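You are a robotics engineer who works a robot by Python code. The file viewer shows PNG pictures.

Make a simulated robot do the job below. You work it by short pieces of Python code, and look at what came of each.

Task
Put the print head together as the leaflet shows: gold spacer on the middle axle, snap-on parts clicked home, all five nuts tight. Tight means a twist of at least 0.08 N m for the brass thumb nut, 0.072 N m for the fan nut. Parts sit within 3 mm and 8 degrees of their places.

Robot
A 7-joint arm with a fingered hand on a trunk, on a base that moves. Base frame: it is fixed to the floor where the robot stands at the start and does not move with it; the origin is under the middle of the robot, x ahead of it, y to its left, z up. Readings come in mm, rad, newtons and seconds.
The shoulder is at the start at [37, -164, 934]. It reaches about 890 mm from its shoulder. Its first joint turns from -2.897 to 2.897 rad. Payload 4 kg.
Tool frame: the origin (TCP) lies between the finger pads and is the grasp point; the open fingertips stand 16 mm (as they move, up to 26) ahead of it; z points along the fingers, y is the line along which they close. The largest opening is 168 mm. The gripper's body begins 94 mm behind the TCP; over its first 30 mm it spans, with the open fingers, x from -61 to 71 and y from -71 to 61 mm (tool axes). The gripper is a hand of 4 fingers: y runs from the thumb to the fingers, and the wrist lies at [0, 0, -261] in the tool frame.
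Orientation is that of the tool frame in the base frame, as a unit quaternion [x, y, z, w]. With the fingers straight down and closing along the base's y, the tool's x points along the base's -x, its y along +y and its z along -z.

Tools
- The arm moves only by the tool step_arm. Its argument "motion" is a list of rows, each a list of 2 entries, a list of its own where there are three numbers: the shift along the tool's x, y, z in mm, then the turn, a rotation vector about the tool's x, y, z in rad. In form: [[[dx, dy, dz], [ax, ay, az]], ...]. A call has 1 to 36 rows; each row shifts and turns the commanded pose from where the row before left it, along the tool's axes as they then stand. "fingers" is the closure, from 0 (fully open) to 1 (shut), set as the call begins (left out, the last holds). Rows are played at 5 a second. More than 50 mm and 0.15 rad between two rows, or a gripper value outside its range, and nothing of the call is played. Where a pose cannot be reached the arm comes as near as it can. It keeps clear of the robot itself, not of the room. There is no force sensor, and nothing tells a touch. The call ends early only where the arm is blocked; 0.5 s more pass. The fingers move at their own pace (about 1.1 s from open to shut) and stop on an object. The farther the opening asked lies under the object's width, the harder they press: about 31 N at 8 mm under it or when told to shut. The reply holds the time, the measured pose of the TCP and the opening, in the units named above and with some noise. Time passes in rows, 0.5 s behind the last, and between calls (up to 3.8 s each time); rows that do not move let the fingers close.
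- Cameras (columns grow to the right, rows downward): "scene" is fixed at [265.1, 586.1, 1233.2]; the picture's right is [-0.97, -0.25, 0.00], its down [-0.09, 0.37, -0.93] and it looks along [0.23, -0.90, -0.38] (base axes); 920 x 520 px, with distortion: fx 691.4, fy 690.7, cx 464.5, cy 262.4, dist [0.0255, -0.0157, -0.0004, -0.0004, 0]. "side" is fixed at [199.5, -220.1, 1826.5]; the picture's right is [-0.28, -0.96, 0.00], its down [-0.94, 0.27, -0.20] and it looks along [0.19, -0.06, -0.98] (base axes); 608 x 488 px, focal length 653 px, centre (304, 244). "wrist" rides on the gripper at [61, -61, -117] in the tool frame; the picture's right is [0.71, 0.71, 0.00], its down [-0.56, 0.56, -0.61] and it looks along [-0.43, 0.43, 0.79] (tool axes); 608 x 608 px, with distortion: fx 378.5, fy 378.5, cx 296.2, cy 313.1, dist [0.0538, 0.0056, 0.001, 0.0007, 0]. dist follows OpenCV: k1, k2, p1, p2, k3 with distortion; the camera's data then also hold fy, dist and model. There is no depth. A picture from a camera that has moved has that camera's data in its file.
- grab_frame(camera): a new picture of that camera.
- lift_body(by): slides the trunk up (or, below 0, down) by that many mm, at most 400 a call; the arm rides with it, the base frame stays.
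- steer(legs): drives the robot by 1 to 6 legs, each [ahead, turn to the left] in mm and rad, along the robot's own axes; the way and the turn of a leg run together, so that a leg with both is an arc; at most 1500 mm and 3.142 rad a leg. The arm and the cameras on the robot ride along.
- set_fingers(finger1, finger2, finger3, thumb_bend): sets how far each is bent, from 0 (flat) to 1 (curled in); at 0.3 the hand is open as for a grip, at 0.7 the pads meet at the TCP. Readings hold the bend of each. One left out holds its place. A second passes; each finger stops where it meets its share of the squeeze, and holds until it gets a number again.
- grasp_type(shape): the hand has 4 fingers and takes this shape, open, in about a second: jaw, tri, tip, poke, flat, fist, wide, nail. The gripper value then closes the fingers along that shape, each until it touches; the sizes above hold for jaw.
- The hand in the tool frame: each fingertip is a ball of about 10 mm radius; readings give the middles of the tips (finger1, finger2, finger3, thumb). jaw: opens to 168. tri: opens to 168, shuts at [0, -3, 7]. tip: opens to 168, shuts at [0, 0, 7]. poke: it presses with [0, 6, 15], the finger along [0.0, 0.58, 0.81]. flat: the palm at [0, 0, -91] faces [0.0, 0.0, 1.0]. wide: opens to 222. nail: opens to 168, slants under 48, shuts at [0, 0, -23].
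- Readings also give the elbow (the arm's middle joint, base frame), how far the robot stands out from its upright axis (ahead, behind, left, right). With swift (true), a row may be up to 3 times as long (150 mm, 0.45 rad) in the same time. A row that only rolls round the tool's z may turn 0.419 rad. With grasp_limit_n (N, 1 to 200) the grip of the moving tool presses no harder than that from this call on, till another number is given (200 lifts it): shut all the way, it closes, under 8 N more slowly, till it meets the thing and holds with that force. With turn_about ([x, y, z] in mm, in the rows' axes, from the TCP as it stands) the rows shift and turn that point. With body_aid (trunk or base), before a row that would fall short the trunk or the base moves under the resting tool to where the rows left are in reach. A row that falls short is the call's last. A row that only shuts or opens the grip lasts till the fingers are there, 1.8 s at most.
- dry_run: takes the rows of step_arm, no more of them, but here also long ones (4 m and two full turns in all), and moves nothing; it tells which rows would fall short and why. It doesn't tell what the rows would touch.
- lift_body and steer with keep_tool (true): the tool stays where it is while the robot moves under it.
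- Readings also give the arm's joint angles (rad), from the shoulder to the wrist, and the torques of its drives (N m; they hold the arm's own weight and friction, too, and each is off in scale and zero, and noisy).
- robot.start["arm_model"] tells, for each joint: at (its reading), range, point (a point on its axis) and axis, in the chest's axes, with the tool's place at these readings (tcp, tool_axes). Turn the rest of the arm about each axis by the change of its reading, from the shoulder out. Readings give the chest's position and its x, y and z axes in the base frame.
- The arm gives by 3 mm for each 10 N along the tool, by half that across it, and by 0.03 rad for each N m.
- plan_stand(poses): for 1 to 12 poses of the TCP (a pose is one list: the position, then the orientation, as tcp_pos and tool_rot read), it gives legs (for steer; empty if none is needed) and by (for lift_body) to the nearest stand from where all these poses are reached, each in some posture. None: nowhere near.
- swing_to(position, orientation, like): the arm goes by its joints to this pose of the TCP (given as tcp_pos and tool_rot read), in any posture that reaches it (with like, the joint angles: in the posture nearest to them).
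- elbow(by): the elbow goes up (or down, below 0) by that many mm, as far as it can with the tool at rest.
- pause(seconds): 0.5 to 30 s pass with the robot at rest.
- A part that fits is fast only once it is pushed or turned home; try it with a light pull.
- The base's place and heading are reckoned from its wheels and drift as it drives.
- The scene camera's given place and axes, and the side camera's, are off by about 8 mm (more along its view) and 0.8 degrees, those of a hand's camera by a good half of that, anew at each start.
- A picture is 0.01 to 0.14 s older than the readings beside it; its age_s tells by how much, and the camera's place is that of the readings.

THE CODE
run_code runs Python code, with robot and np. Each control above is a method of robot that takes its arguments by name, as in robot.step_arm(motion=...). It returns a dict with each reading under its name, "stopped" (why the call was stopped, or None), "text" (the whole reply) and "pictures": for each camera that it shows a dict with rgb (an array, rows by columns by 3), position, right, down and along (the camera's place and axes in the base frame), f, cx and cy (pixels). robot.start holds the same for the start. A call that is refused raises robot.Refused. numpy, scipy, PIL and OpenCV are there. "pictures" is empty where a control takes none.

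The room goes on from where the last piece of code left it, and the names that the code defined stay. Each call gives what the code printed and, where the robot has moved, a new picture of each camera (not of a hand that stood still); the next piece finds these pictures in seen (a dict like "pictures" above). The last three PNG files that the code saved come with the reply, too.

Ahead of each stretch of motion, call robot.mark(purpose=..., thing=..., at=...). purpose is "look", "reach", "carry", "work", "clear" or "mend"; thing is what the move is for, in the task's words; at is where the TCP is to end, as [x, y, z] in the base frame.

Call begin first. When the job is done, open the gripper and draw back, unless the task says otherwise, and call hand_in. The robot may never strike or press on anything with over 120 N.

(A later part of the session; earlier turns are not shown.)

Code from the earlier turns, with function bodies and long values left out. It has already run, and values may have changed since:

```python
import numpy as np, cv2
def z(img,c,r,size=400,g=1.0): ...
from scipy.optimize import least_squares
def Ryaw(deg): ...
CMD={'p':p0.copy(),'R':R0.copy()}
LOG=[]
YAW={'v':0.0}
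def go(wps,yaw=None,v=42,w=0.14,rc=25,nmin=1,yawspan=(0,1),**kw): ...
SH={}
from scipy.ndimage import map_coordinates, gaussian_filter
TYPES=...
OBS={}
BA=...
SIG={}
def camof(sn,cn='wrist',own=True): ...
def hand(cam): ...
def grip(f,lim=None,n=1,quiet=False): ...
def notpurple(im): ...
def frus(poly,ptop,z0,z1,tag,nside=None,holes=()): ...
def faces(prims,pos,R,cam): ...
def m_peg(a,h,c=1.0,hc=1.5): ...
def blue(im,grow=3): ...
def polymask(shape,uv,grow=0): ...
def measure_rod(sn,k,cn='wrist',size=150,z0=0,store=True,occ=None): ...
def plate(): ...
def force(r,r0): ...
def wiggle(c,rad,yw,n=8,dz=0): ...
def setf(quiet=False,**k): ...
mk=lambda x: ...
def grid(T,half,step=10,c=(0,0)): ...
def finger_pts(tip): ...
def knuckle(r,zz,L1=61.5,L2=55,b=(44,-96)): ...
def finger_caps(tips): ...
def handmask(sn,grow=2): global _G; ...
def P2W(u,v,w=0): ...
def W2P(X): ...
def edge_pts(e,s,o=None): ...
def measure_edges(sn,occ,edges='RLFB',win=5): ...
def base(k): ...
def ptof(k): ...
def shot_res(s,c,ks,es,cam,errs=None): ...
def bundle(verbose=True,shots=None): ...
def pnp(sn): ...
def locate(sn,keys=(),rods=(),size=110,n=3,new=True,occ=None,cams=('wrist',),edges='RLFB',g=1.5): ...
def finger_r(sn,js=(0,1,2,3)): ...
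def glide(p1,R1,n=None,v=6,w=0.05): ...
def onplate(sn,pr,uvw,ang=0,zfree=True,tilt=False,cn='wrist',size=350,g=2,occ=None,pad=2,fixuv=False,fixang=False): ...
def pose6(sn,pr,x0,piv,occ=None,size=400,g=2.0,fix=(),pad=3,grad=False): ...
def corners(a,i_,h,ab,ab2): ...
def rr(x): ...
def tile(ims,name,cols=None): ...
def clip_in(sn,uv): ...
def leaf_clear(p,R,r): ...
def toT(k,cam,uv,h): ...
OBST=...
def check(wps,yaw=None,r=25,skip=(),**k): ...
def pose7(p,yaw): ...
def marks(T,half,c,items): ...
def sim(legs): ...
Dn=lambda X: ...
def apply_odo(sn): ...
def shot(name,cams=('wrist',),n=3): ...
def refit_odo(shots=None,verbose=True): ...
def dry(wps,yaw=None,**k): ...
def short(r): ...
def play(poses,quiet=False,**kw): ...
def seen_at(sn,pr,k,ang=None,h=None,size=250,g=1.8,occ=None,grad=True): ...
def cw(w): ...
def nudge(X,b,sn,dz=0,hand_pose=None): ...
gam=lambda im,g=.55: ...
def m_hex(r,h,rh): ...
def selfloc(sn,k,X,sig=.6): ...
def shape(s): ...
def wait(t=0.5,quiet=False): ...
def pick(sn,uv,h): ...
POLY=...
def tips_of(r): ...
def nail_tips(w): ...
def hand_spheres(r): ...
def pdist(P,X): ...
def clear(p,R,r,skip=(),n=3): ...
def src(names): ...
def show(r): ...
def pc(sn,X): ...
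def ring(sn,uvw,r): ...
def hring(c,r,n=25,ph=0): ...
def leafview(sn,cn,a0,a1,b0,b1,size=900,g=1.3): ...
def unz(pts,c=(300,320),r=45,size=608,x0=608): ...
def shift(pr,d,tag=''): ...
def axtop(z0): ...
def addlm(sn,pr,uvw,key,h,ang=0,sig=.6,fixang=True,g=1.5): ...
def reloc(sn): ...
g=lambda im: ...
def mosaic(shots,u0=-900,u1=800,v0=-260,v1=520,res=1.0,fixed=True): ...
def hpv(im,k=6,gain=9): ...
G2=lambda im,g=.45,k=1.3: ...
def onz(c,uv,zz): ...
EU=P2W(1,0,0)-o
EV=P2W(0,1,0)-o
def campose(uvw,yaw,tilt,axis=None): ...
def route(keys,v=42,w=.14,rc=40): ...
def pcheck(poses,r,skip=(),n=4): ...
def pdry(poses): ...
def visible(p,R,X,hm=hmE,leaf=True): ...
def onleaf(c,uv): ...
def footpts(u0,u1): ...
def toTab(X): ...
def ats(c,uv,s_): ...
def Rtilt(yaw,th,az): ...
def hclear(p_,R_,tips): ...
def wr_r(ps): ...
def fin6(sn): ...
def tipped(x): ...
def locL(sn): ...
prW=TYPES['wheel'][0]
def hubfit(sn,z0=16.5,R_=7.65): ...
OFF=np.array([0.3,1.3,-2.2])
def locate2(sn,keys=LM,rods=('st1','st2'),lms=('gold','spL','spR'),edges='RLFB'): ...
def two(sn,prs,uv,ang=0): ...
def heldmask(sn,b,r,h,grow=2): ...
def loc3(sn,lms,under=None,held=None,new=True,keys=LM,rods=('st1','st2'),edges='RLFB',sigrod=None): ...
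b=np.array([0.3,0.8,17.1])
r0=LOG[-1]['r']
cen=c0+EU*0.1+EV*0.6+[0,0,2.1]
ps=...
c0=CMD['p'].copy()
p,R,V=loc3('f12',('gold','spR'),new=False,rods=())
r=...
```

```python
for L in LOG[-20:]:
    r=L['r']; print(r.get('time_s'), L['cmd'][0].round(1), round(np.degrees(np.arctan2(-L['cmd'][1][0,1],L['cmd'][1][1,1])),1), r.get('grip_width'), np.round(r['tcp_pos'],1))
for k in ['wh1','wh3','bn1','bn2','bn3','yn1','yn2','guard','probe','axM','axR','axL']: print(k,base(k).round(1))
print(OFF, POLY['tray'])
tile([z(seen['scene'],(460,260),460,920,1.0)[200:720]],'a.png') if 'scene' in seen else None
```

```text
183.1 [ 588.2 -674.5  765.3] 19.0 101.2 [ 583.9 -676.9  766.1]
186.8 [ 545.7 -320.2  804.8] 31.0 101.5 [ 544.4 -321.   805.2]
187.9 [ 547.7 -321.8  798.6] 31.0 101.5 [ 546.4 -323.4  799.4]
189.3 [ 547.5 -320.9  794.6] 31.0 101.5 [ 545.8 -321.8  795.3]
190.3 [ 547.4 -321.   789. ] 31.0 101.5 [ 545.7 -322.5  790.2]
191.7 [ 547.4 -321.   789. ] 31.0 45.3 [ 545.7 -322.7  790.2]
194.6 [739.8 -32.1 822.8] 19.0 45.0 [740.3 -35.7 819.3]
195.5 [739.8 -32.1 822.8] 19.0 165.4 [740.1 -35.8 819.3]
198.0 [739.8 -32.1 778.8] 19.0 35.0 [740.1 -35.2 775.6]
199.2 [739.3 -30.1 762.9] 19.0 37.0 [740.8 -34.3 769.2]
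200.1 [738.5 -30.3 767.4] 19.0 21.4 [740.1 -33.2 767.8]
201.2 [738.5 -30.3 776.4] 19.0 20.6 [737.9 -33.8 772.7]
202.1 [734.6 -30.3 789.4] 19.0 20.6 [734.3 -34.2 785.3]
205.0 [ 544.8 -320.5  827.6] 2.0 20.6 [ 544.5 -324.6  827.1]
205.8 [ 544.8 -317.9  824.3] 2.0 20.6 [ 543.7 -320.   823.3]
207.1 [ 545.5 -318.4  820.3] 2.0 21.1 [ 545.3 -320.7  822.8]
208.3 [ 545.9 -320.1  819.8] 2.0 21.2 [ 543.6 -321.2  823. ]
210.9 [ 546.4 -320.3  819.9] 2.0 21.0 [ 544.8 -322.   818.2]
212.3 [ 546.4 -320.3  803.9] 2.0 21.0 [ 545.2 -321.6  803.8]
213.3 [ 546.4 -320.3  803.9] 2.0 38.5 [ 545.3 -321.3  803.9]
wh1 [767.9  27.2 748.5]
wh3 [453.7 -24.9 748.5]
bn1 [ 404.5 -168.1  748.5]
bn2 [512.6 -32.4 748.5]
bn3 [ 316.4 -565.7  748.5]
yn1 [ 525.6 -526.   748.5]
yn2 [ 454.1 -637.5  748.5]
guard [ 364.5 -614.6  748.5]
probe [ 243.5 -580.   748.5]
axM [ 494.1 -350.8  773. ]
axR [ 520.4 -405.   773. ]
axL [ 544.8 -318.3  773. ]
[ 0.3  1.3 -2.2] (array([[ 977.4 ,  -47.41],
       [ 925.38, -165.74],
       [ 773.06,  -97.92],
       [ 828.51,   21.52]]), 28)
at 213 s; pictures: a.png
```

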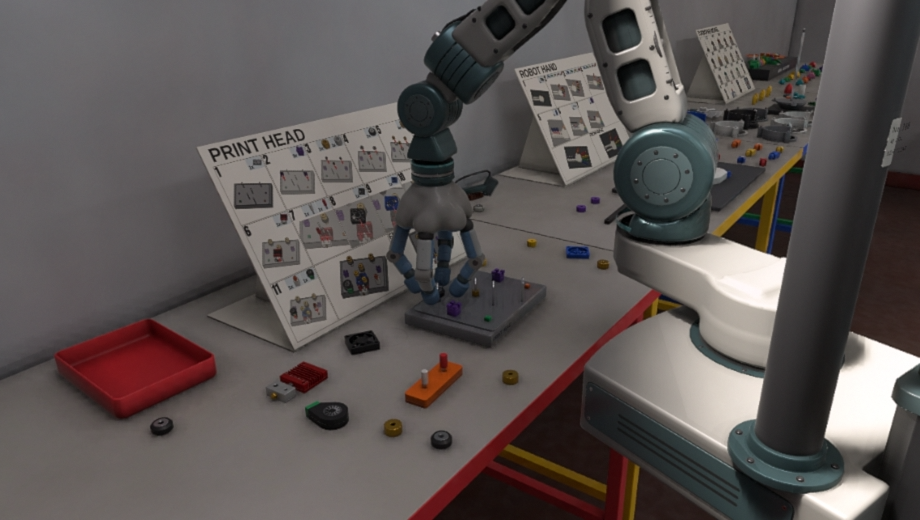

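```python
XOB={'whL':(P2W(-45,40,0),12,18.5)}
_clear0=clear
def clear(p,R,r,skip=(),n=3):
    out=_clear0(p,R,r,skip,n); S=hand_spheres(r); X=S[:,:3]@R.T+p
    for k,(b,rad,h) in XOB.items():
        if k in skip: continue
        dr=np.maximum(np.linalg.norm(X[:,:2]-b[:2],axis=1)-rad,0); dz=np.maximum(X[:,2]-b[2]-h,0); out.append((round(float((np.hypot(dr,dz)-S[:,3]).min()),1),k))
    return sorted(out)[:n]
T=base('wh1')+[-2,1.5,0]
tgt=np.array([T[0]+0.0,T[1]-1.3,778.8])
keys=[(CMD['p']+[0,0,45],Ryaw(2)),([640,-150,850],Ryaw(10)),([tgt[0]-8,tgt[1]-12,825],Ryaw(17)),([tgt[0],tgt[1],806],Ryaw(17)),(tgt,Ryaw(17))]
poses=route(keys,v=42,rc=22)
print(len(poses),pcheck(poses,28,skip=('wh1','axL','whL'),n=6))
print([np.round(p[0]).tolist() for p in poses])
```

```text
14 [(15.2, 'purpL'), (15.3, 'plate'), (18.3, 'jig'), (19.1, 'tray'), (21.0, 'axM'), (40.1, 'st1')]
[[546.0, -320.0, 820.0], [550.0, -313.0, 845.0], [568.0, -282.0, 849.0], [587.0, -246.0, 849.0], [607.0, -210.0, 850.0], [626.0, -175.0, 850.0], [647.0, -140.0, 848.0], [670.0, -107.0, 844.0], [694.0, -74.0, 839.0], [717.0, -42.0, 834.0], [741.0, -9.0, 829.0], [761.0, 19.0, 815.0], [766.0, 27.0, 792.0], [766.0, 27.0, 779.0]]
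at 213 s; pictures: none, as the robot has not moved
```

```python
robot.mark(purpose='reach',thing='wheel',at=[float(v) for v in tgt.round(0)])
r=play(poses); YAW['v']=17; rA=r
shot('g1'); X,_,V=seen_at('g1',prW,'wh1')
tile([z(SH['g1']['wrist'],(304,304),304,608,1.3),V],'a.png')
```

```text
t 216.7 stopped None tcp [768.1  26.5 774. ] d [ 2.2 -0.9 -4.8] w 38.4 bend [0.61, 0.61, 0.61, 0.61] 
   tips [[28.0, -0.7, 7.5], [-0.9, 28.5, 7.0], [-27.7, -0.1, 5.8], [0.3, -29.0, 7.9]] tq [0.96, 0.17, -18.03, -6.22, 0.0, -0.01, -0.06]
g1 wh1 at [766.84  26.99 748.47] moved [-1.1  -0.25] yaw None in hand [ 0.5  -0.76 24.67] rms 8.2
at 217 s; pictures: scene, wrist, side, a.png
```

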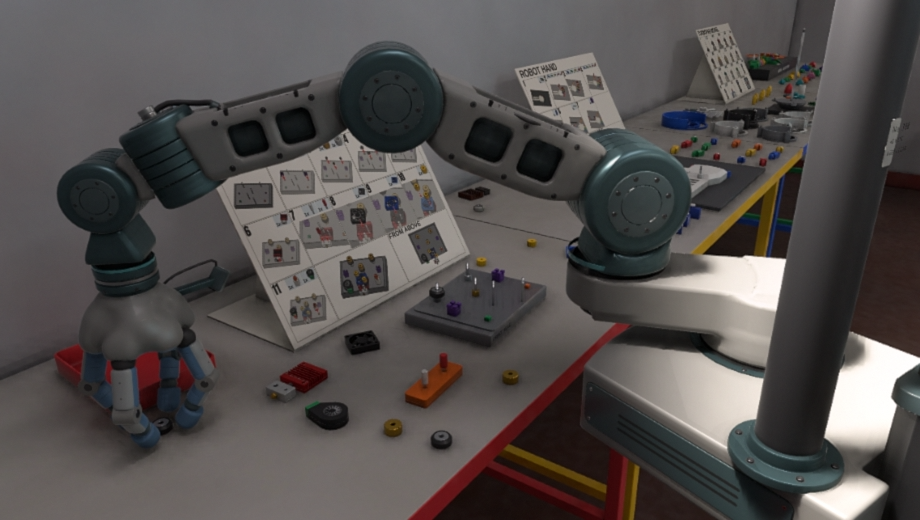

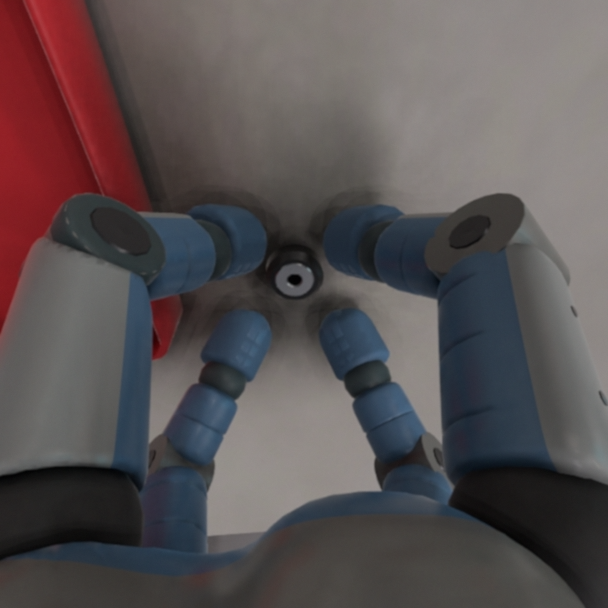

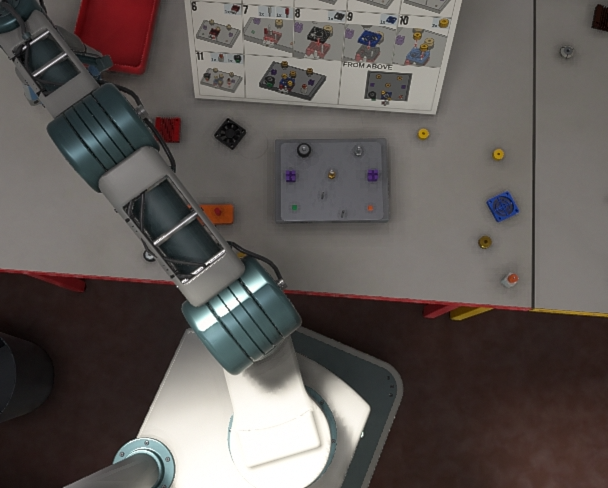

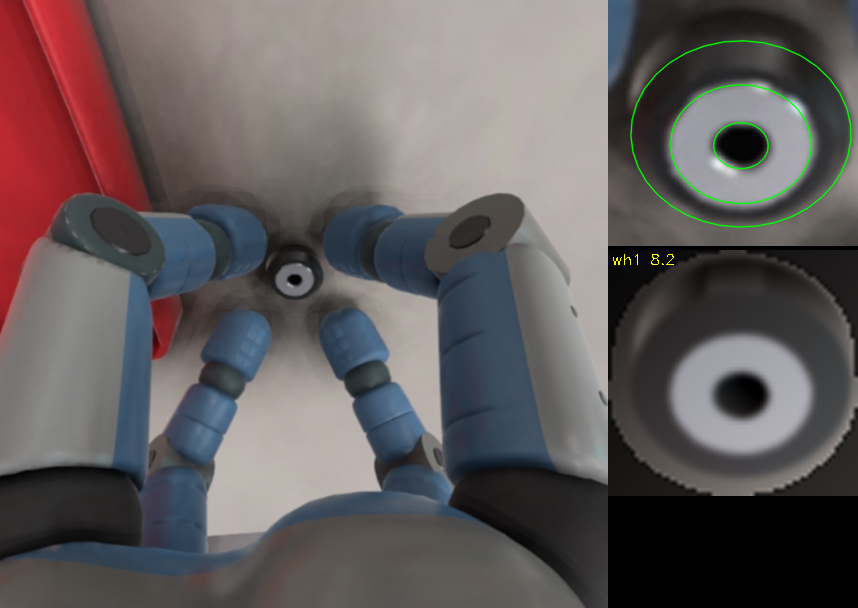

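```python
bW=np.array([-0.3,1.3,18.3])
d=nudge(X,[bW[0],bW[1],24.67],'g1'); print('nudge',d, hand(camof('g1'))[0]-CMD['p'])
c=CMD['p']+[0.3*d[0],0.3*d[1],0]; c[2]=763.6
r=go([c],v=7,nmin=3); print('F',force(r,rA))
shot('g2'); X2,_,V=seen_at('g2',prW,'wh1'); hubfit('g2',17.3)
tile([z(SH['g2']['wrist'],(297,290),90,500,1.3),V],'a.png')
```

```text
nudge [-0.18 -2.2   0.02] [ 1.22  0.55 -5.67]
t 217.8 stopped None tcp [768.2  25.1 767.1] d [ 2.3 -1.7  3.5] w 39.2 bend [0.61, 0.61, 0.61, 0.61] 
   tips [[27.5, -0.1, 6.4], [-0.6, 27.6, 6.4], [-27.7, -0.1, 5.8], [-0.5, -27.8, 7.5]] tq [0.79, 0.56, -8.3, -1.52, 0.28, -0.3, -0.02]
F [-1.67 -0.35 19.42]
g2 wh1 at [767.05  28.11 748.47] moved [-0.89  0.87] yaw None in hand [ 0.66 -0.49 18.59] rms 8.9
g2 hub px [295.08 288.78] xy,r [ 1.22 -0.98  7.93] mad 0.08
at 218 s; pictures: scene, wrist, side, a.png
```

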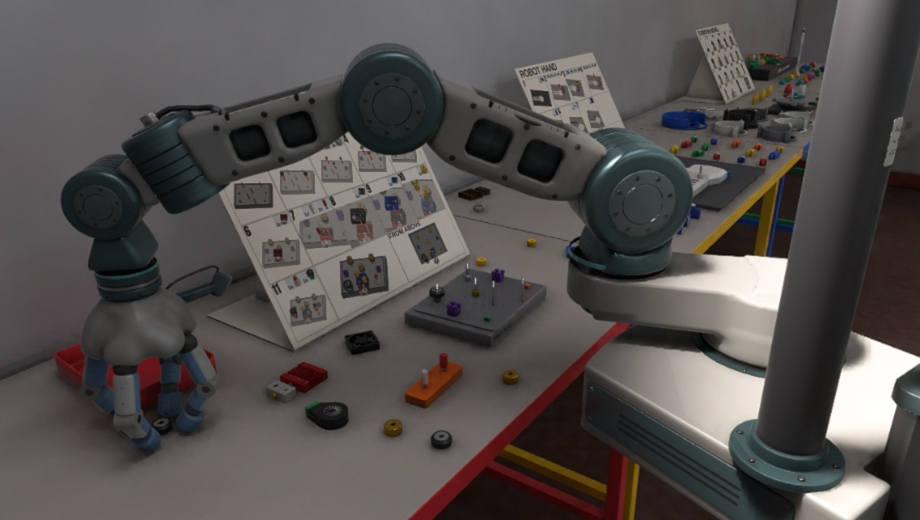

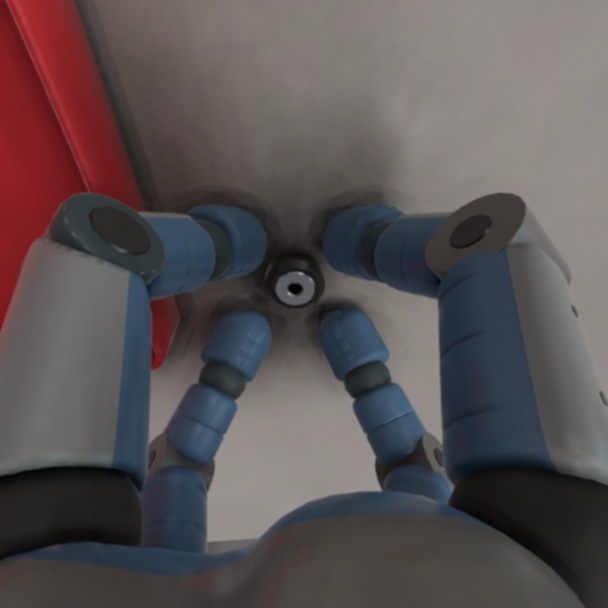

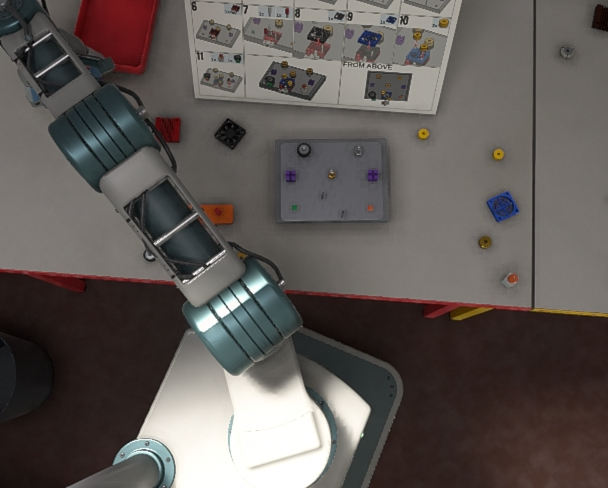

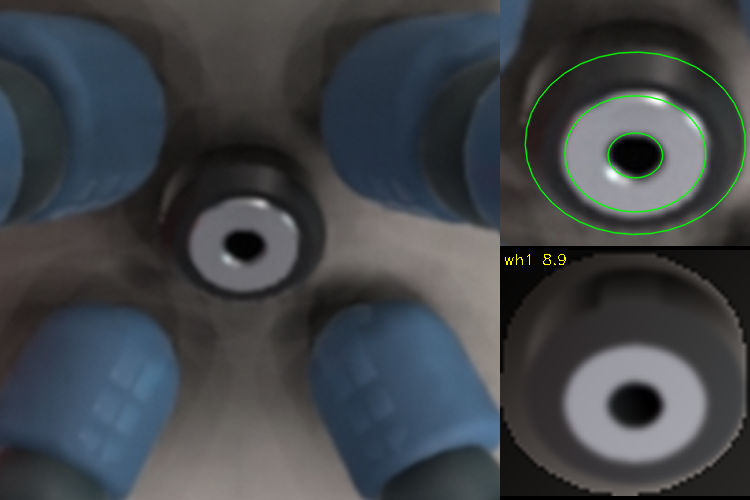

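```python
c=CMD['p']+[-0.2,-1.0,4.5]
r=play([(c,Ryaw(17))]*1,fingers=1.0,grasp_limit_n=4)
robot.mark(purpose='carry',thing='wheel',at=[494,-352,804])
r=go([c+[0,0,20]],v=5,nmin=4)
shot('g3'); hubfit('g3',18.3)
tile([z(SH['g3']['wrist'],(297,290),70,500,1.3),z(SH['f7']['wrist'],(297,290),70,500,1.3)],'a.png')
```

```text
t 218.5 stopped None tcp [767.4  23.9 767.2] d [ 1.7 -1.9 -0.9] w 28.2 bend [0.64, 0.63, 0.63, 0.64] 
   tips [[23.1, -0.1, 6.3], [0.6, 23.8, 5.9], [-23.4, 0.2, 6.1], [0.7, -21.8, 6.5]] tq [1.14, -0.11, -13.61, -3.71, 0.16, -0.14, -0.05]
t 220.0 stopped None tcp [768.   23.4 783.5] d [ 2.3 -2.4 -4.6] w 20.4 bend [0.65, 0.65, 0.65, 0.66] 
   tips [[18.6, 0.5, 6.1], [-0.6, 20.1, 7.0], [-19.4, -0.5, 6.6], [-0.1, -17.8, 6.8]] tq [0.23, -0.16, -18.06, -5.92, 0.04, 0.02, 0.04]
g3 hub px [296.66 295.15] xy,r [-1.38  2.5   7.9 ] mad 0.06
at 220 s; pictures: scene, wrist, side, a.png
```

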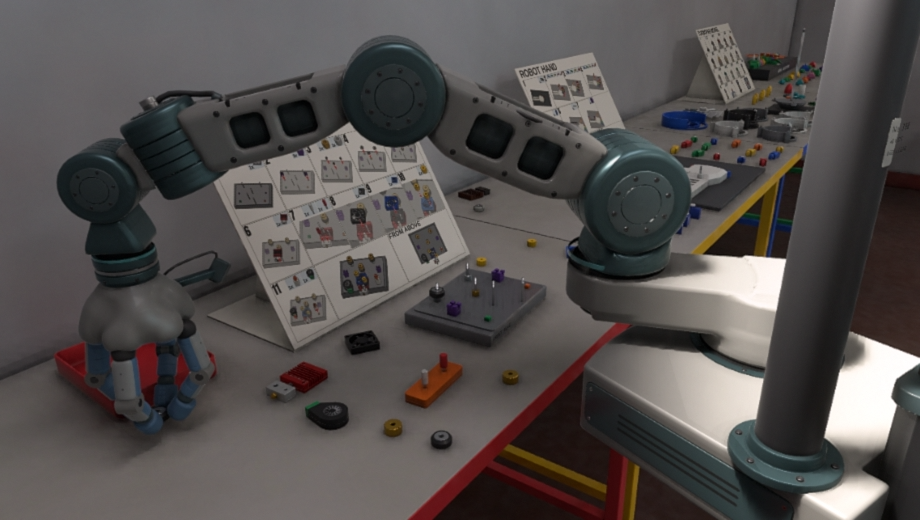

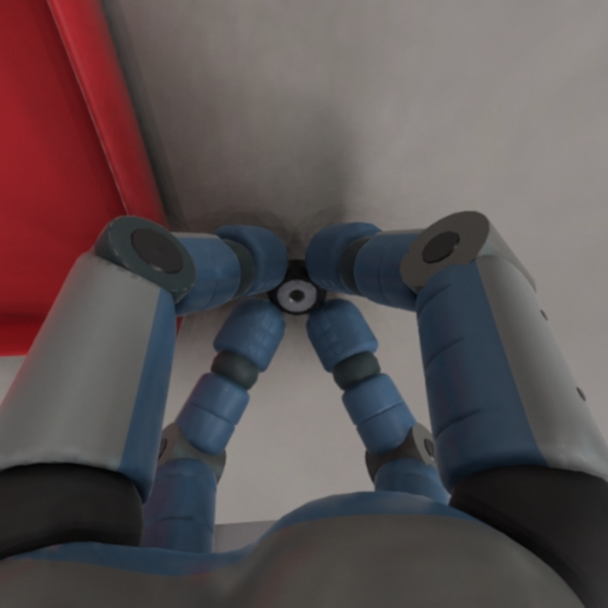

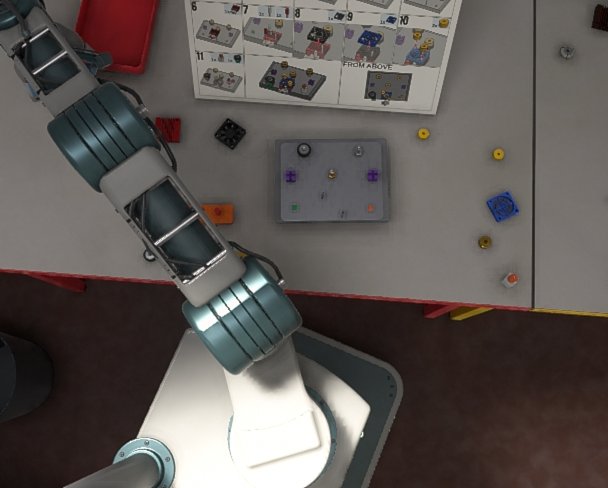

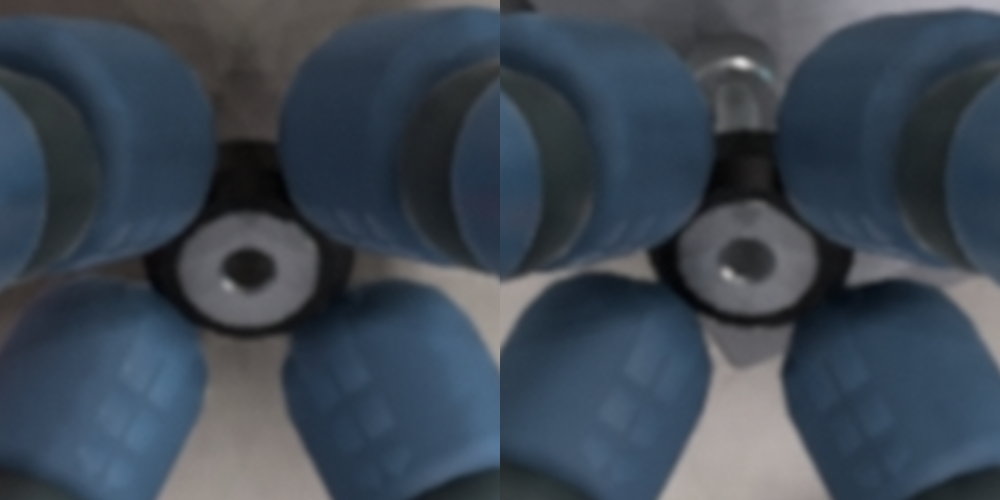

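```python
OBST.pop('wh1',None)
x=hubfit('f7',18.3); x=hubfit('g3',18.3); bW=np.array([x[0],x[1],18.3])
yw=5; Tm=P2W(0.2,-0.35,33); tgt=Tm-Ryaw(yw)@bW-np.array([0.0,1.0,-2.2])
keys=[(CMD['p']+[-12,-14,35],Ryaw(17)),([620,-170,850],Ryaw(10)),(tgt+[8,12,24],Ryaw(yw)),(tgt+[0,0,12],Ryaw(yw)),(tgt,Ryaw(yw))]
poses=route(keys,v=36,rc=20); print(tgt,len(poses),pcheck(poses,20,skip=('axM',),n=5))
r=play(poses); YAW['v']=yw; rA=r
shot('g4'); x=hubfit('g4',18.3); bW=np.array([x[0],x[1],18.3])
p,R,V=loc3('g4',('spR',),'gold',heldmask('g4',bW,12,7),new=False,rods=())
print('nudge',nudge(P2W(0.2,-0.35,32),bW,'g4'))
tile([z(SH['g4']['wrist'],(297,280),70,500,1.5)]+V,'a.png')
```

```text
f7 hub px [296.31 292.54] xy,r [-0.29  1.35  7.74] mad 0.08
g3 hub px [296.66 295.15] xy,r [-1.38  2.5   7.9 ] mad 0.06
[ 492.54 -354.48  826.5 ] 16 [(15.7, 'st1'), (24.7, 'axL'), (25.3, 'axR'), (27.6, 'st2'), (28.0, 'tray')]
t 223.8 stopped None tcp [ 490.5 -356.5  824.6] d [-2.  -2.  -1.9] w 20.7 bend [0.66, 0.65, 0.65, 0.66] 
   tips [[18.6, 0.5, 6.1], [-0.6, 20.1, 7.0], [-19.4, -0.5, 6.6], [0.3, -18.0, 6.3]] tq [0.16, -0.2, -7.92, -4.69, 0.19, -0.01, 0.01]
g4 hub px [296.48 295.18] xy,r [-1.44  2.51  7.89] mad 0.08
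g4 hand [ 490.92 -354.44  824.62] off [-1.62  0.04 -1.88] tilt [-8. -7.] {'orange': [0.0, -0.0], 'axR@12': [-0.6, 1.1], 'axM@12': [1.9, -0.5]}
nudge [ 1.7   1.09 -1.29]
at 224 s; pictures: scene, wrist, side, a.png
```

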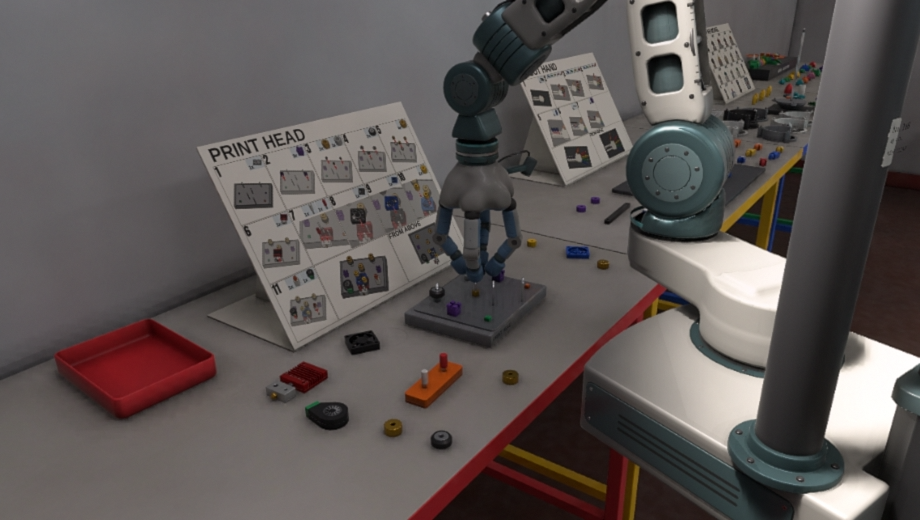

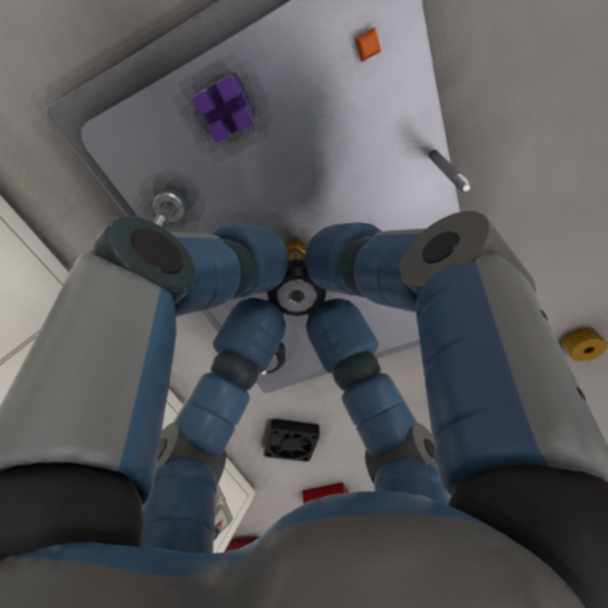

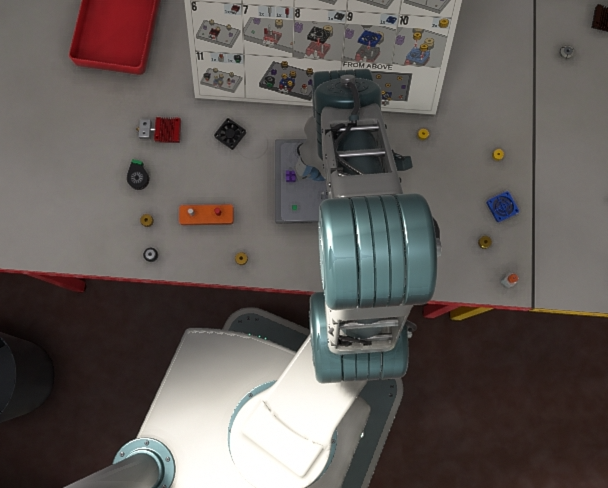

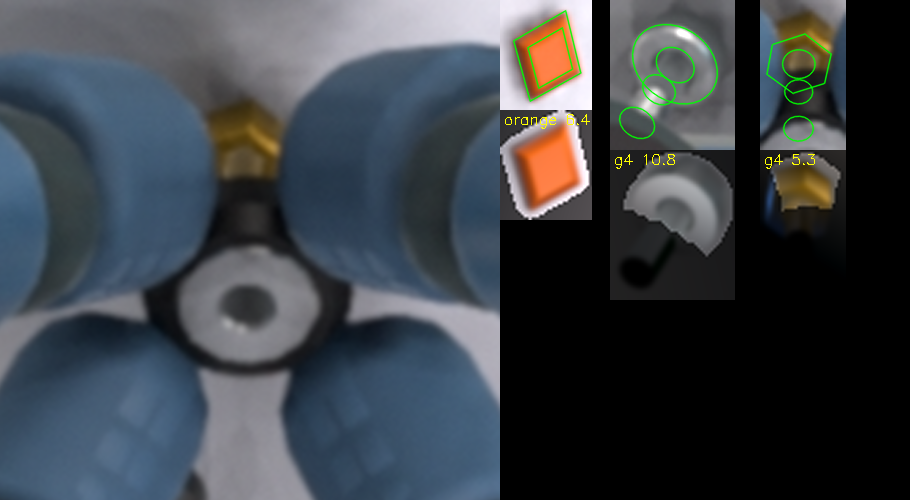

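```python
def shiftof(a,b,c,r=14):
    A=SH[a]['wrist']['f32'].astype(np.float32); B=SH[b]['wrist']['f32'].astype(np.float32)
    fa=(A[...,2]-A[...,0])/(A.sum(-1)+30); fb=(B[...,2]-B[...,0])/(B.sum(-1)+30)
    yy,xx=np.mgrid[-r:r+1,-r:r+1]; Ta=map_coordinates(gaussian_filter(fa,.8),[yy+c[1],xx+c[0]],order=1); Gb=gaussian_filter(fb,.8)
    f=lambda x:(x[2]*map_coordinates(Gb,[yy+c[1]+x[1],xx+c[0]+x[0]],order=1)+x[3]-Ta).ravel()
    return least_squares(f,[0,1,1,0],x_scale=[1,1,.1,.01]).x[:2]
for nm,c in (('f3?',(278,275)),('b',(314,275)),('c',(277,306)),('d',(316,306))): print(nm,shiftof('f7','g4',c).round(2),shiftof('f9','g4',c).round(2))
for s in ['f6','f7','f8','f9','f10','f11','g3','g4']: print(s,SH[s]['log']['r']['time_s'],SH[s]['log']['r']['fingertips']); hubfit(s,18.3)
p,R,V=loc3('g4',('spR',),'gold',heldmask('g4',bW,12,7),new=False,rods=('st2',),keys=['orange','purpR'])
print('nudge',nudge(P2W(0.2,-0.35,32),bW,'g4')); tile(V,'a.png')
```

```text
f3? [0.32 1.17] [0.27 1.13]
b [0.33 0.79] [0.25 0.67]
c [-1.23  1.28] [-1.53  0.89]
d [-0.    0.99] [ 0.09 -1.19]
f6 205.0 [[19.3, -0.6, 6.2], [-0.7, 19.9, 6.4], [-19.3, 0.0, 6.0], [0.3, -17.9, 5.8]]
f6 hub px [296.41 292.52] xy,r [-0.25  1.38  7.73] mad 0.10
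f7 205.8 [[19.3, -0.6, 6.2], [-0.7, 19.9, 6.4], [-19.3, 0.0, 6.0], [0.3, -17.9, 5.8]]
f7 hub px [296.31 292.54] xy,r [-0.29  1.35  7.74] mad 0.08
f8 207.1 [[19.3, -0.6, 6.2], [-0.7, 19.9, 6.4], [-19.3, 0.0, 6.0], [0.3, -17.9, 5.8]]
f8 hub px [296.23 294.09] xy,r [-0.95  1.95  7.81] mad 0.09
f9 208.3 [[19.3, -0.6, 6.2], [-0.7, 19.9, 6.4], [-19.3, 0.0, 6.0], [0.3, -17.9, 5.8]]
f9 hub px [296.99 294.37] xy,r [-0.79  2.32  7.93] mad 0.12
f10 210.9 [[19.3, -0.6, 6.2], [-0.7, 19.9, 6.4], [-19.3, 0.0, 6.0], [0.3, -17.9, 5.8]]
f10 hub px [296.41 292.73] xy,r [-0.33  1.42  7.82] mad 0.13
f11 212.3 [[19.3, -0.6, 6.2], [-0.7, 19.9, 6.4], [-19.3, 0.0, 6.0], [0.3, -17.9, 5.8]]
f11 hub px [296.37 292.49] xy,r [-0.21  1.21  7.9 ] mad 0.15
g3 220.0 [[18.6, 0.5, 6.1], [-0.6, 20.1, 7.0], [-19.4, -0.5, 6.6], [-0.1, -17.8, 6.8]]
g3 hub px [296.66 295.15] xy,r [-1.38  2.5   7.9 ] mad 0.06
g4 223.8 [[18.6, 0.5, 6.1], [-0.6, 20.1, 7.0], [-19.4, -0.5, 6.6], [0.3, -18.0, 6.3]]
g4 hub px [296.48 295.18] xy,r [-1.44  2.51  7.89] mad 0.08
g4 hand [ 490.96 -354.45  824.78] off [-1.58  0.04 -1.73] tilt [-9. -8.] {'orange': [0.1, -0.1], 'purpR': [-3.6, 2.2], 'st2@0': [2.5, 2.2], 'axR@12': [-0.4, 0.8], 'axM@12': [1.9, -0.7]}
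nudge [ 1.66  1.09 -1.44]
at 224 s; pictures: a.png
```

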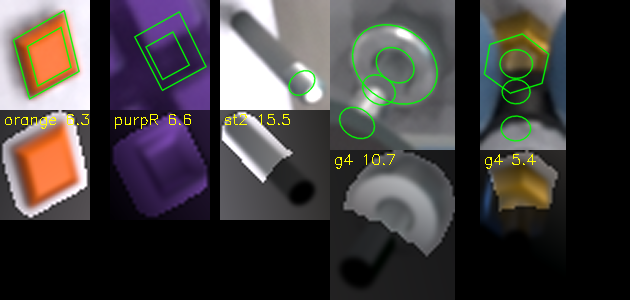

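```python
for k in list(OBS):
    if k[0]=='g4' and (k[2]=='purpR' or k[2].startswith('st2')): OBS.pop(k); SIG.pop(k,None)
x=hubfit('g4',16.9); bW=np.array([x[0],x[1],16.9])
p,R,V=loc3('g4',('spR',),'gold',heldmask('g4',bW,12,7),new=False,rods=())
d=nudge(P2W(0.2,-0.35,31.5),bW,'g4'); print('nudge',d)
r=go([CMD['p']+[d[0]*.6,d[1]*.6,d[2]]],v=3,nmin=2)
shot('g5'); x=hubfit('g5',16.9); bW=np.array([x[0],x[1],16.9])
p,R,V=loc3('g5',('spR',),'gold',heldmask('g5',bW,12,7),new=False,rods=())
print('nudge',nudge(P2W(0.2,-0.35,30.3),bW,'g5'),'F',force(r,rA))
tile([z(SH['g5']['wrist'],(297,280),50,500,1.5)]+V,'a.png')
```

```text
g4 hub px [296.48 295.18] xy,r [-0.73  1.79  7.8 ] mad 0.08
g4 hand [ 490.92 -354.45  824.62] off [-1.63  0.04 -1.88] tilt [-8. -7.] {'orange': [0.0, -0.1], 'axR@12': [-0.7, 1.1], 'axM@12': [2.0, -0.5]}
nudge [ 2.34  1.85 -3.21]
t 224.4 stopped None tcp [ 493.5 -356.8  822.5] d [-0.5 -3.4 -0.8] w 20.7 bend [0.66, 0.65, 0.65, 0.66] 
   tips [[18.6, 0.5, 6.1], [-0.6, 20.1, 7.0], [-19.4, -0.5, 6.6], [0.3, -18.0, 6.3]] tq [0.31, -0.08, -7.9, -4.77, 0.07, -0.1, 0.02]
g5 hub px [296.46 295.19] xy,r [-0.72  1.78  7.82] mad 0.10
g5 hand [ 492.74 -353.01  820.71] off [-1.21  0.36 -2.59] tilt [-8. -7.] {'orange': [0.0, 0.1], 'axR@12': [0.7, -0.9], 'axM@12': [0.5, 0.2]}
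nudge [ 0.52  0.4  -0.49] F [-0.21  0.29  0.23]
at 224 s; pictures: scene, wrist, side, a.png
```

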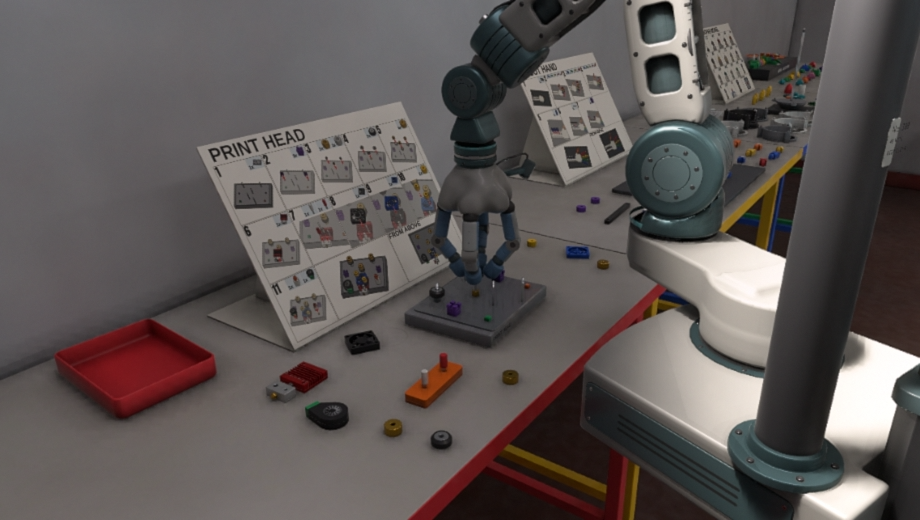

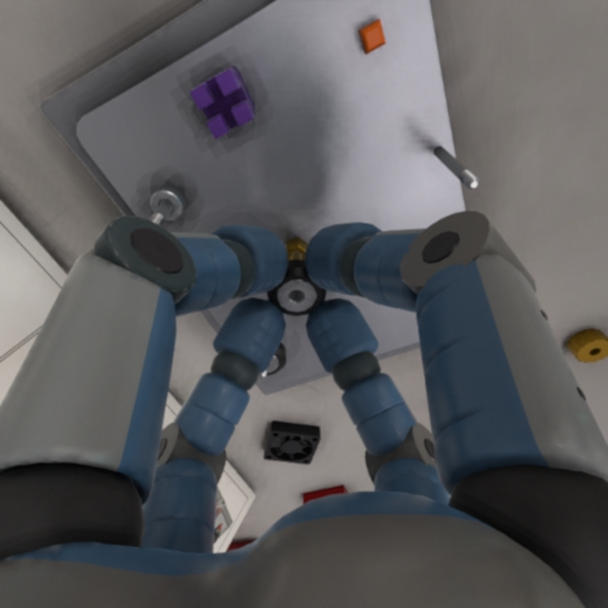

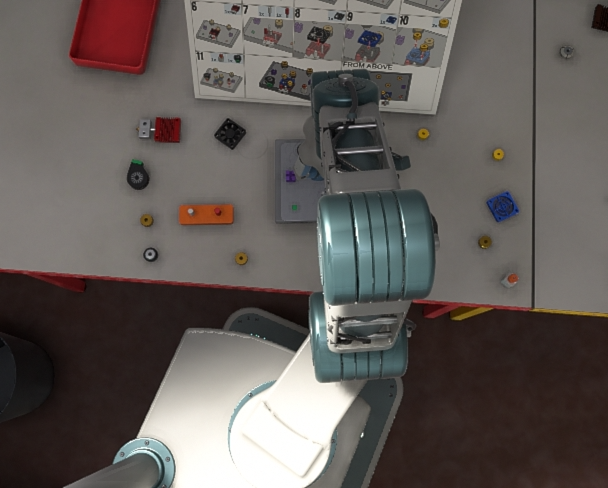

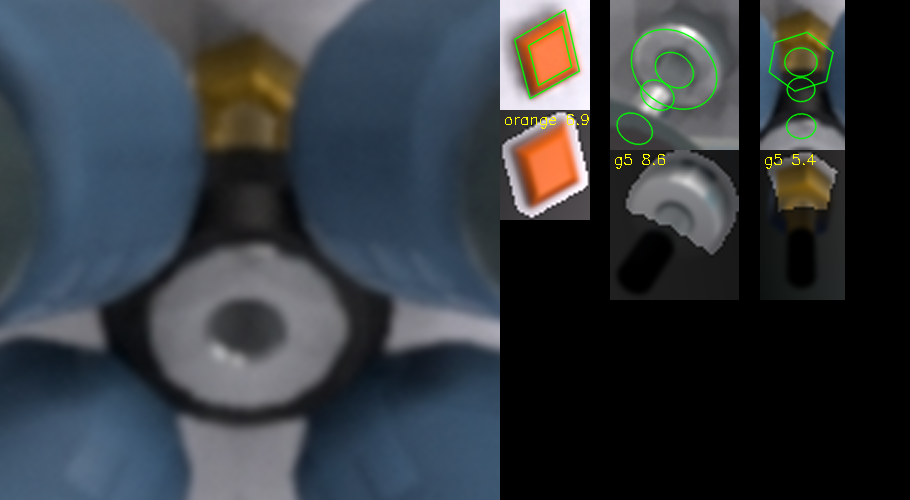

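```python
c=CMD['p']+[0.35,0.3,0]
r=play([(c+[0,0,-0.5],Ryaw(5)),(c+[0,0,-2],Ryaw(5)),(c+[0,0,-3.5],Ryaw(5)),(c+[0,0,-4.5],Ryaw(5))])
shot('g6'); x=hubfit('g6',16.9); bW=np.array([x[0],x[1],16.9])
p,R,V=loc3('g6',('spR',),'gold',heldmask('g6',bW,12,7),new=False,rods=())
print('base',W2P(p+R@bW),'F',force(r,rA))
tile([z(SH['g6']['wrist'],(297,280),50,500,1.5)]+V,'a.png')
```

```text
t 225.6 stopped None tcp [ 492.6 -354.1  818.5] d [-1.7 -1.  -0.3] w 20.7 bend [0.66, 0.65, 0.65, 0.66] 
   tips [[18.6, 0.5, 6.1], [-0.6, 20.1, 7.0], [-19.4, -0.5, 6.6], [0.3, -18.0, 6.3]] tq [0.92, 0.15, -7.67, -4.79, 0.0, -0.14, -0.02]
g6 hub px [296.42 295.21] xy,r [-0.75  1.79  7.82] mad 0.09
g6 hand [ 493.41 -352.14  816.53] off [-0.89  0.94 -2.27] tilt [-8. -7.] {'orange': [-0.0, -0.0], 'axM@12': [0.6, 0.7]}
base [-0.29 -0.31 26.61] F [-0.19  1.26  0.95]
at 226 s; pictures: scene, wrist, side, a.png
```

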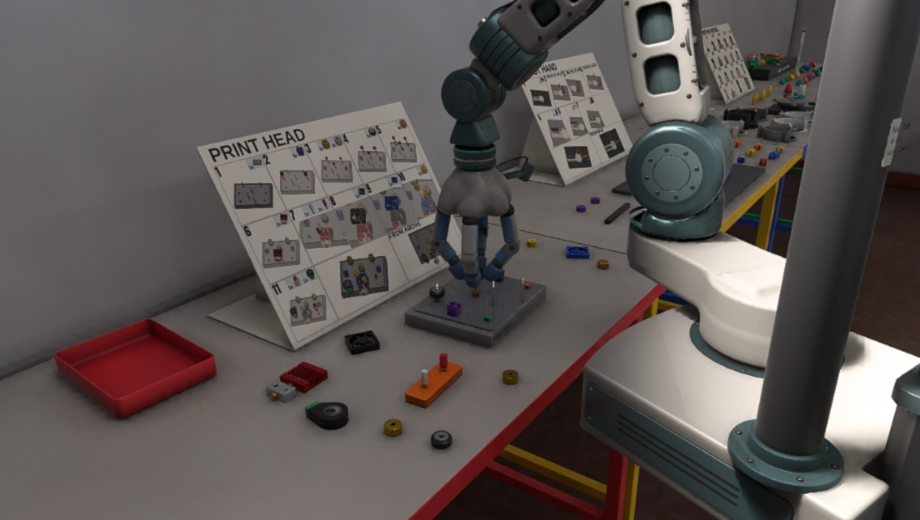

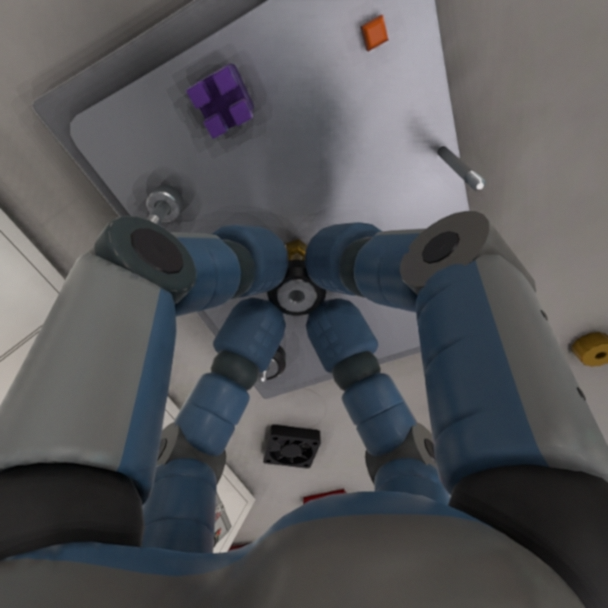

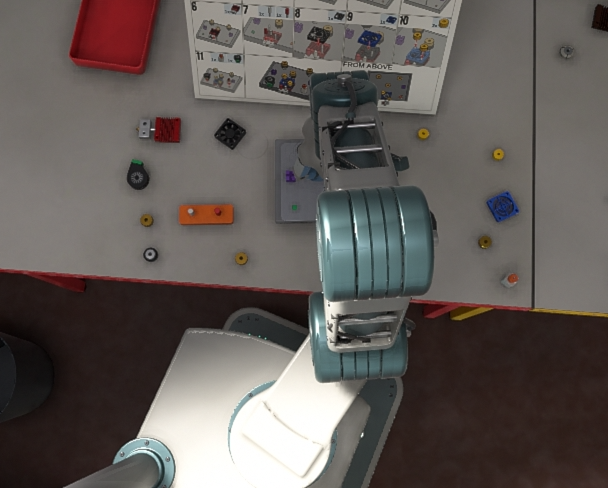

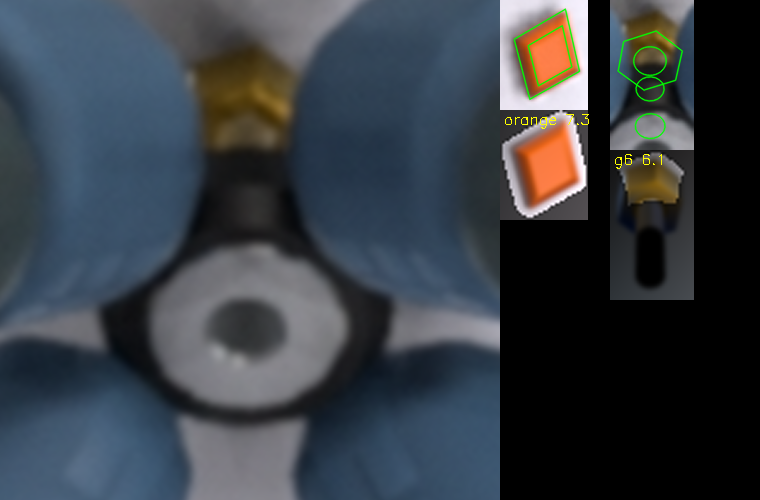

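```python
r=go([CMD['p']+[0.1,-0.3,-17]],v=5,nmin=4); print('F',force(r,rA))
shot('g7'); x=hubfit('g7',16.9)
robot.mark(purpose='clear',thing='wheel',at=[494,-353,850])
r=grip(cw(37),30); shot('g8'); x=hubfit('g8',17.5)
tile([z(SH['g7']['wrist'],(297,285),60,450,1.5),z(SH['g8']['wrist'],(297,285),60,450,1.5)],'a.png')
```

```text
t 227.1 stopped None tcp [ 491.9 -355.1  800.4] d [-2.5 -1.7 -1.4] w 20.2 bend [0.65, 0.65, 0.65, 0.66] 
   tips [[18.6, 0.5, 6.1], [-0.3, 21.0, 6.1], [-19.4, -0.5, 6.6], [0.5, -16.4, 5.9]] tq [0.64, 0.05, -7.88, -4.27, 0.21, -0.13, 0.0]
F [0.61 0.66 0.23]
g7 hub px [296.31 295.51] xy,r [-0.75  1.74  7.91] mad 0.08
t 228.1 stopped None tcp [ 491.9 -355.2  800.2] d [-2.5 -1.8 -1.6] w 39.0 bend [0.61, 0.61, 0.62, 0.61] 
   tips [[28.9, 0.0, 5.9], [-0.4, 27.6, 5.4], [-26.9, 0.2, 6.1], [-0.1, -27.8, 5.9]] tq [0.62, -0.09, -8.16, -4.42, 0.1, -0.09, -0.01]
g8 hub px [296.46 294.97] xy,r [-0.76  1.95  8.05] mad 0.10
at 228 s; pictures: scene, wrist, side, a.png
```

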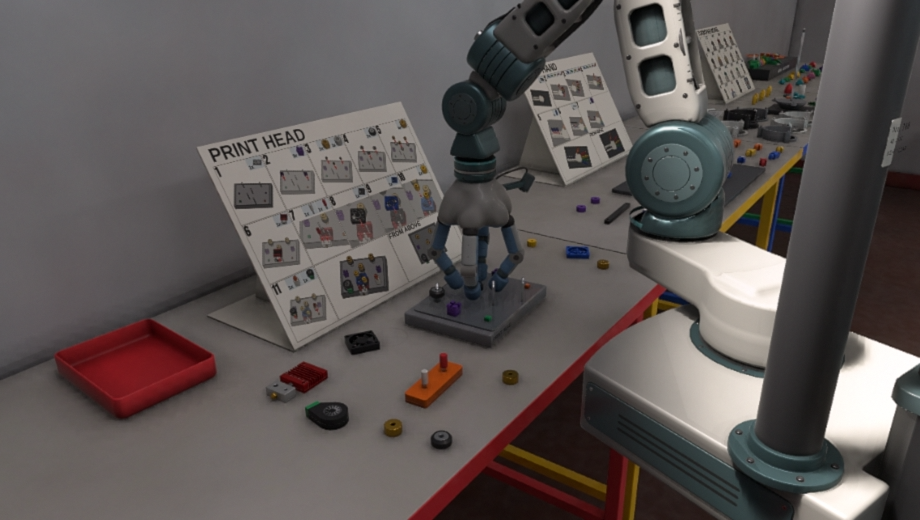

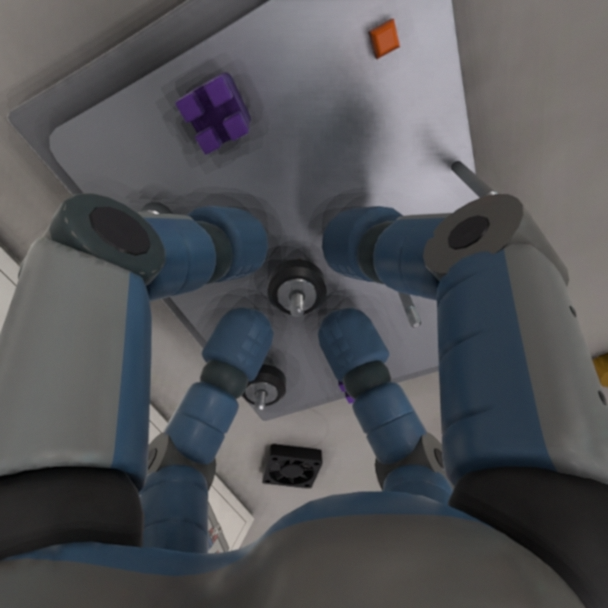

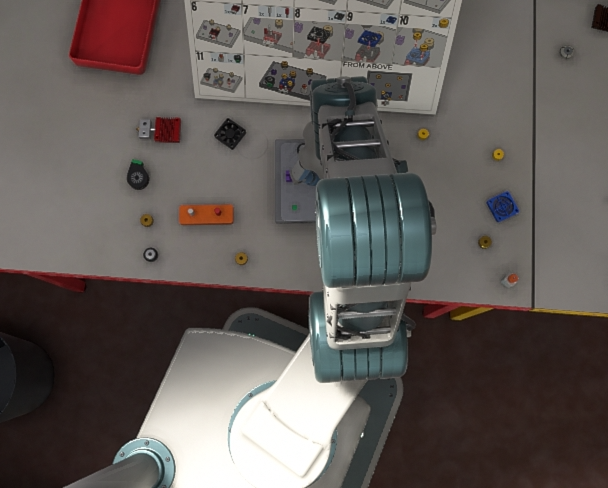

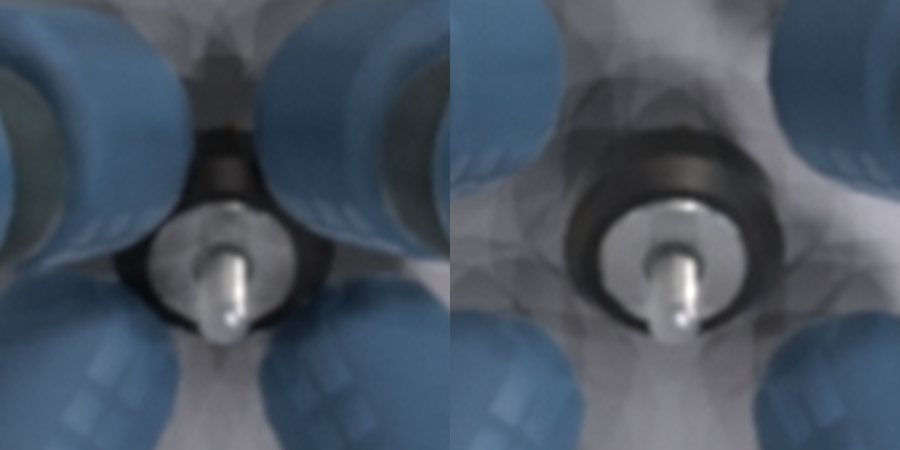

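```python
XOB['whM']=(P2W(0,0,0),12,18.5)
T=base('wh3')+[-1,1,0]
for yw in (-55,-45,-40,-35,-30): print(yw,clear(T+[0,0,17.3],Ryaw(yw),28,('wh3',),3))
yw=-42
tgt=np.array([T[0],T[1]-1.3,778.8])
keys=[(CMD['p']+[0,0,52],Ryaw(5)),([478,-190,852],Ryaw(-20)),([tgt[0]+2,tgt[1]-14,828],Ryaw(yw)),([tgt[0],tgt[1],806],Ryaw(yw)),(tgt,Ryaw(yw))]
poses=route(keys,v=42,rc=20)
ck=pcheck(poses,28,skip=('wh3','axM','whM'),n=5); print(len(poses),ck)
if ck[0][0]>5:
    robot.mark(purpose='reach',thing='wheel',at=[float(v) for v in tgt.round(0)])
    r=play(poses); YAW['v']=yw; rA=r
    shot('g9'); X,_,V=seen_at('g9',prW,'wh3')
    tile([V],'a.png')
```

```text
-55 [(21.0, 'bn2'), (21.1, 'holder'), (27.3, 'white')]
-45 [(17.4, 'bn2'), (23.0, 'holder'), (31.7, 'white')]
-40 [(14.6, 'bn2'), (24.8, 'holder'), (35.0, 'white')]
-35 [(12.1, 'bn2'), (27.1, 'holder'), (38.9, 'white')]
-30 [(9.8, 'bn2'), (29.7, 'holder'), (43.2, 'white')]
12 [(11.7, 'axR'), (13.2, 'st1'), (13.3, 'plate'), (13.4, 'st2'), (15.6, 'whL')]
t 230.9 stopped None tcp [453.6 -26.5 775.1] d [ 0.9 -1.3 -3.7] w 39.0 bend [0.61, 0.61, 0.62, 0.6] 
   tips [[28.9, 0.0, 5.9], [-0.4, 27.6, 5.4], [-26.9, 0.2, 6.1], [-0.1, -27.8, 5.9]] tq [0.99, -0.36, -8.06, -3.59, -0.05, -0.11, -0.05]
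g9 wh3 at [453.47 -25.15 748.47] moved [-0.2  -0.27] yaw None in hand [-0.25  0.2  26.9 ] rms 9.0
at 231 s; pictures: scene, wrist, side, a.png
```

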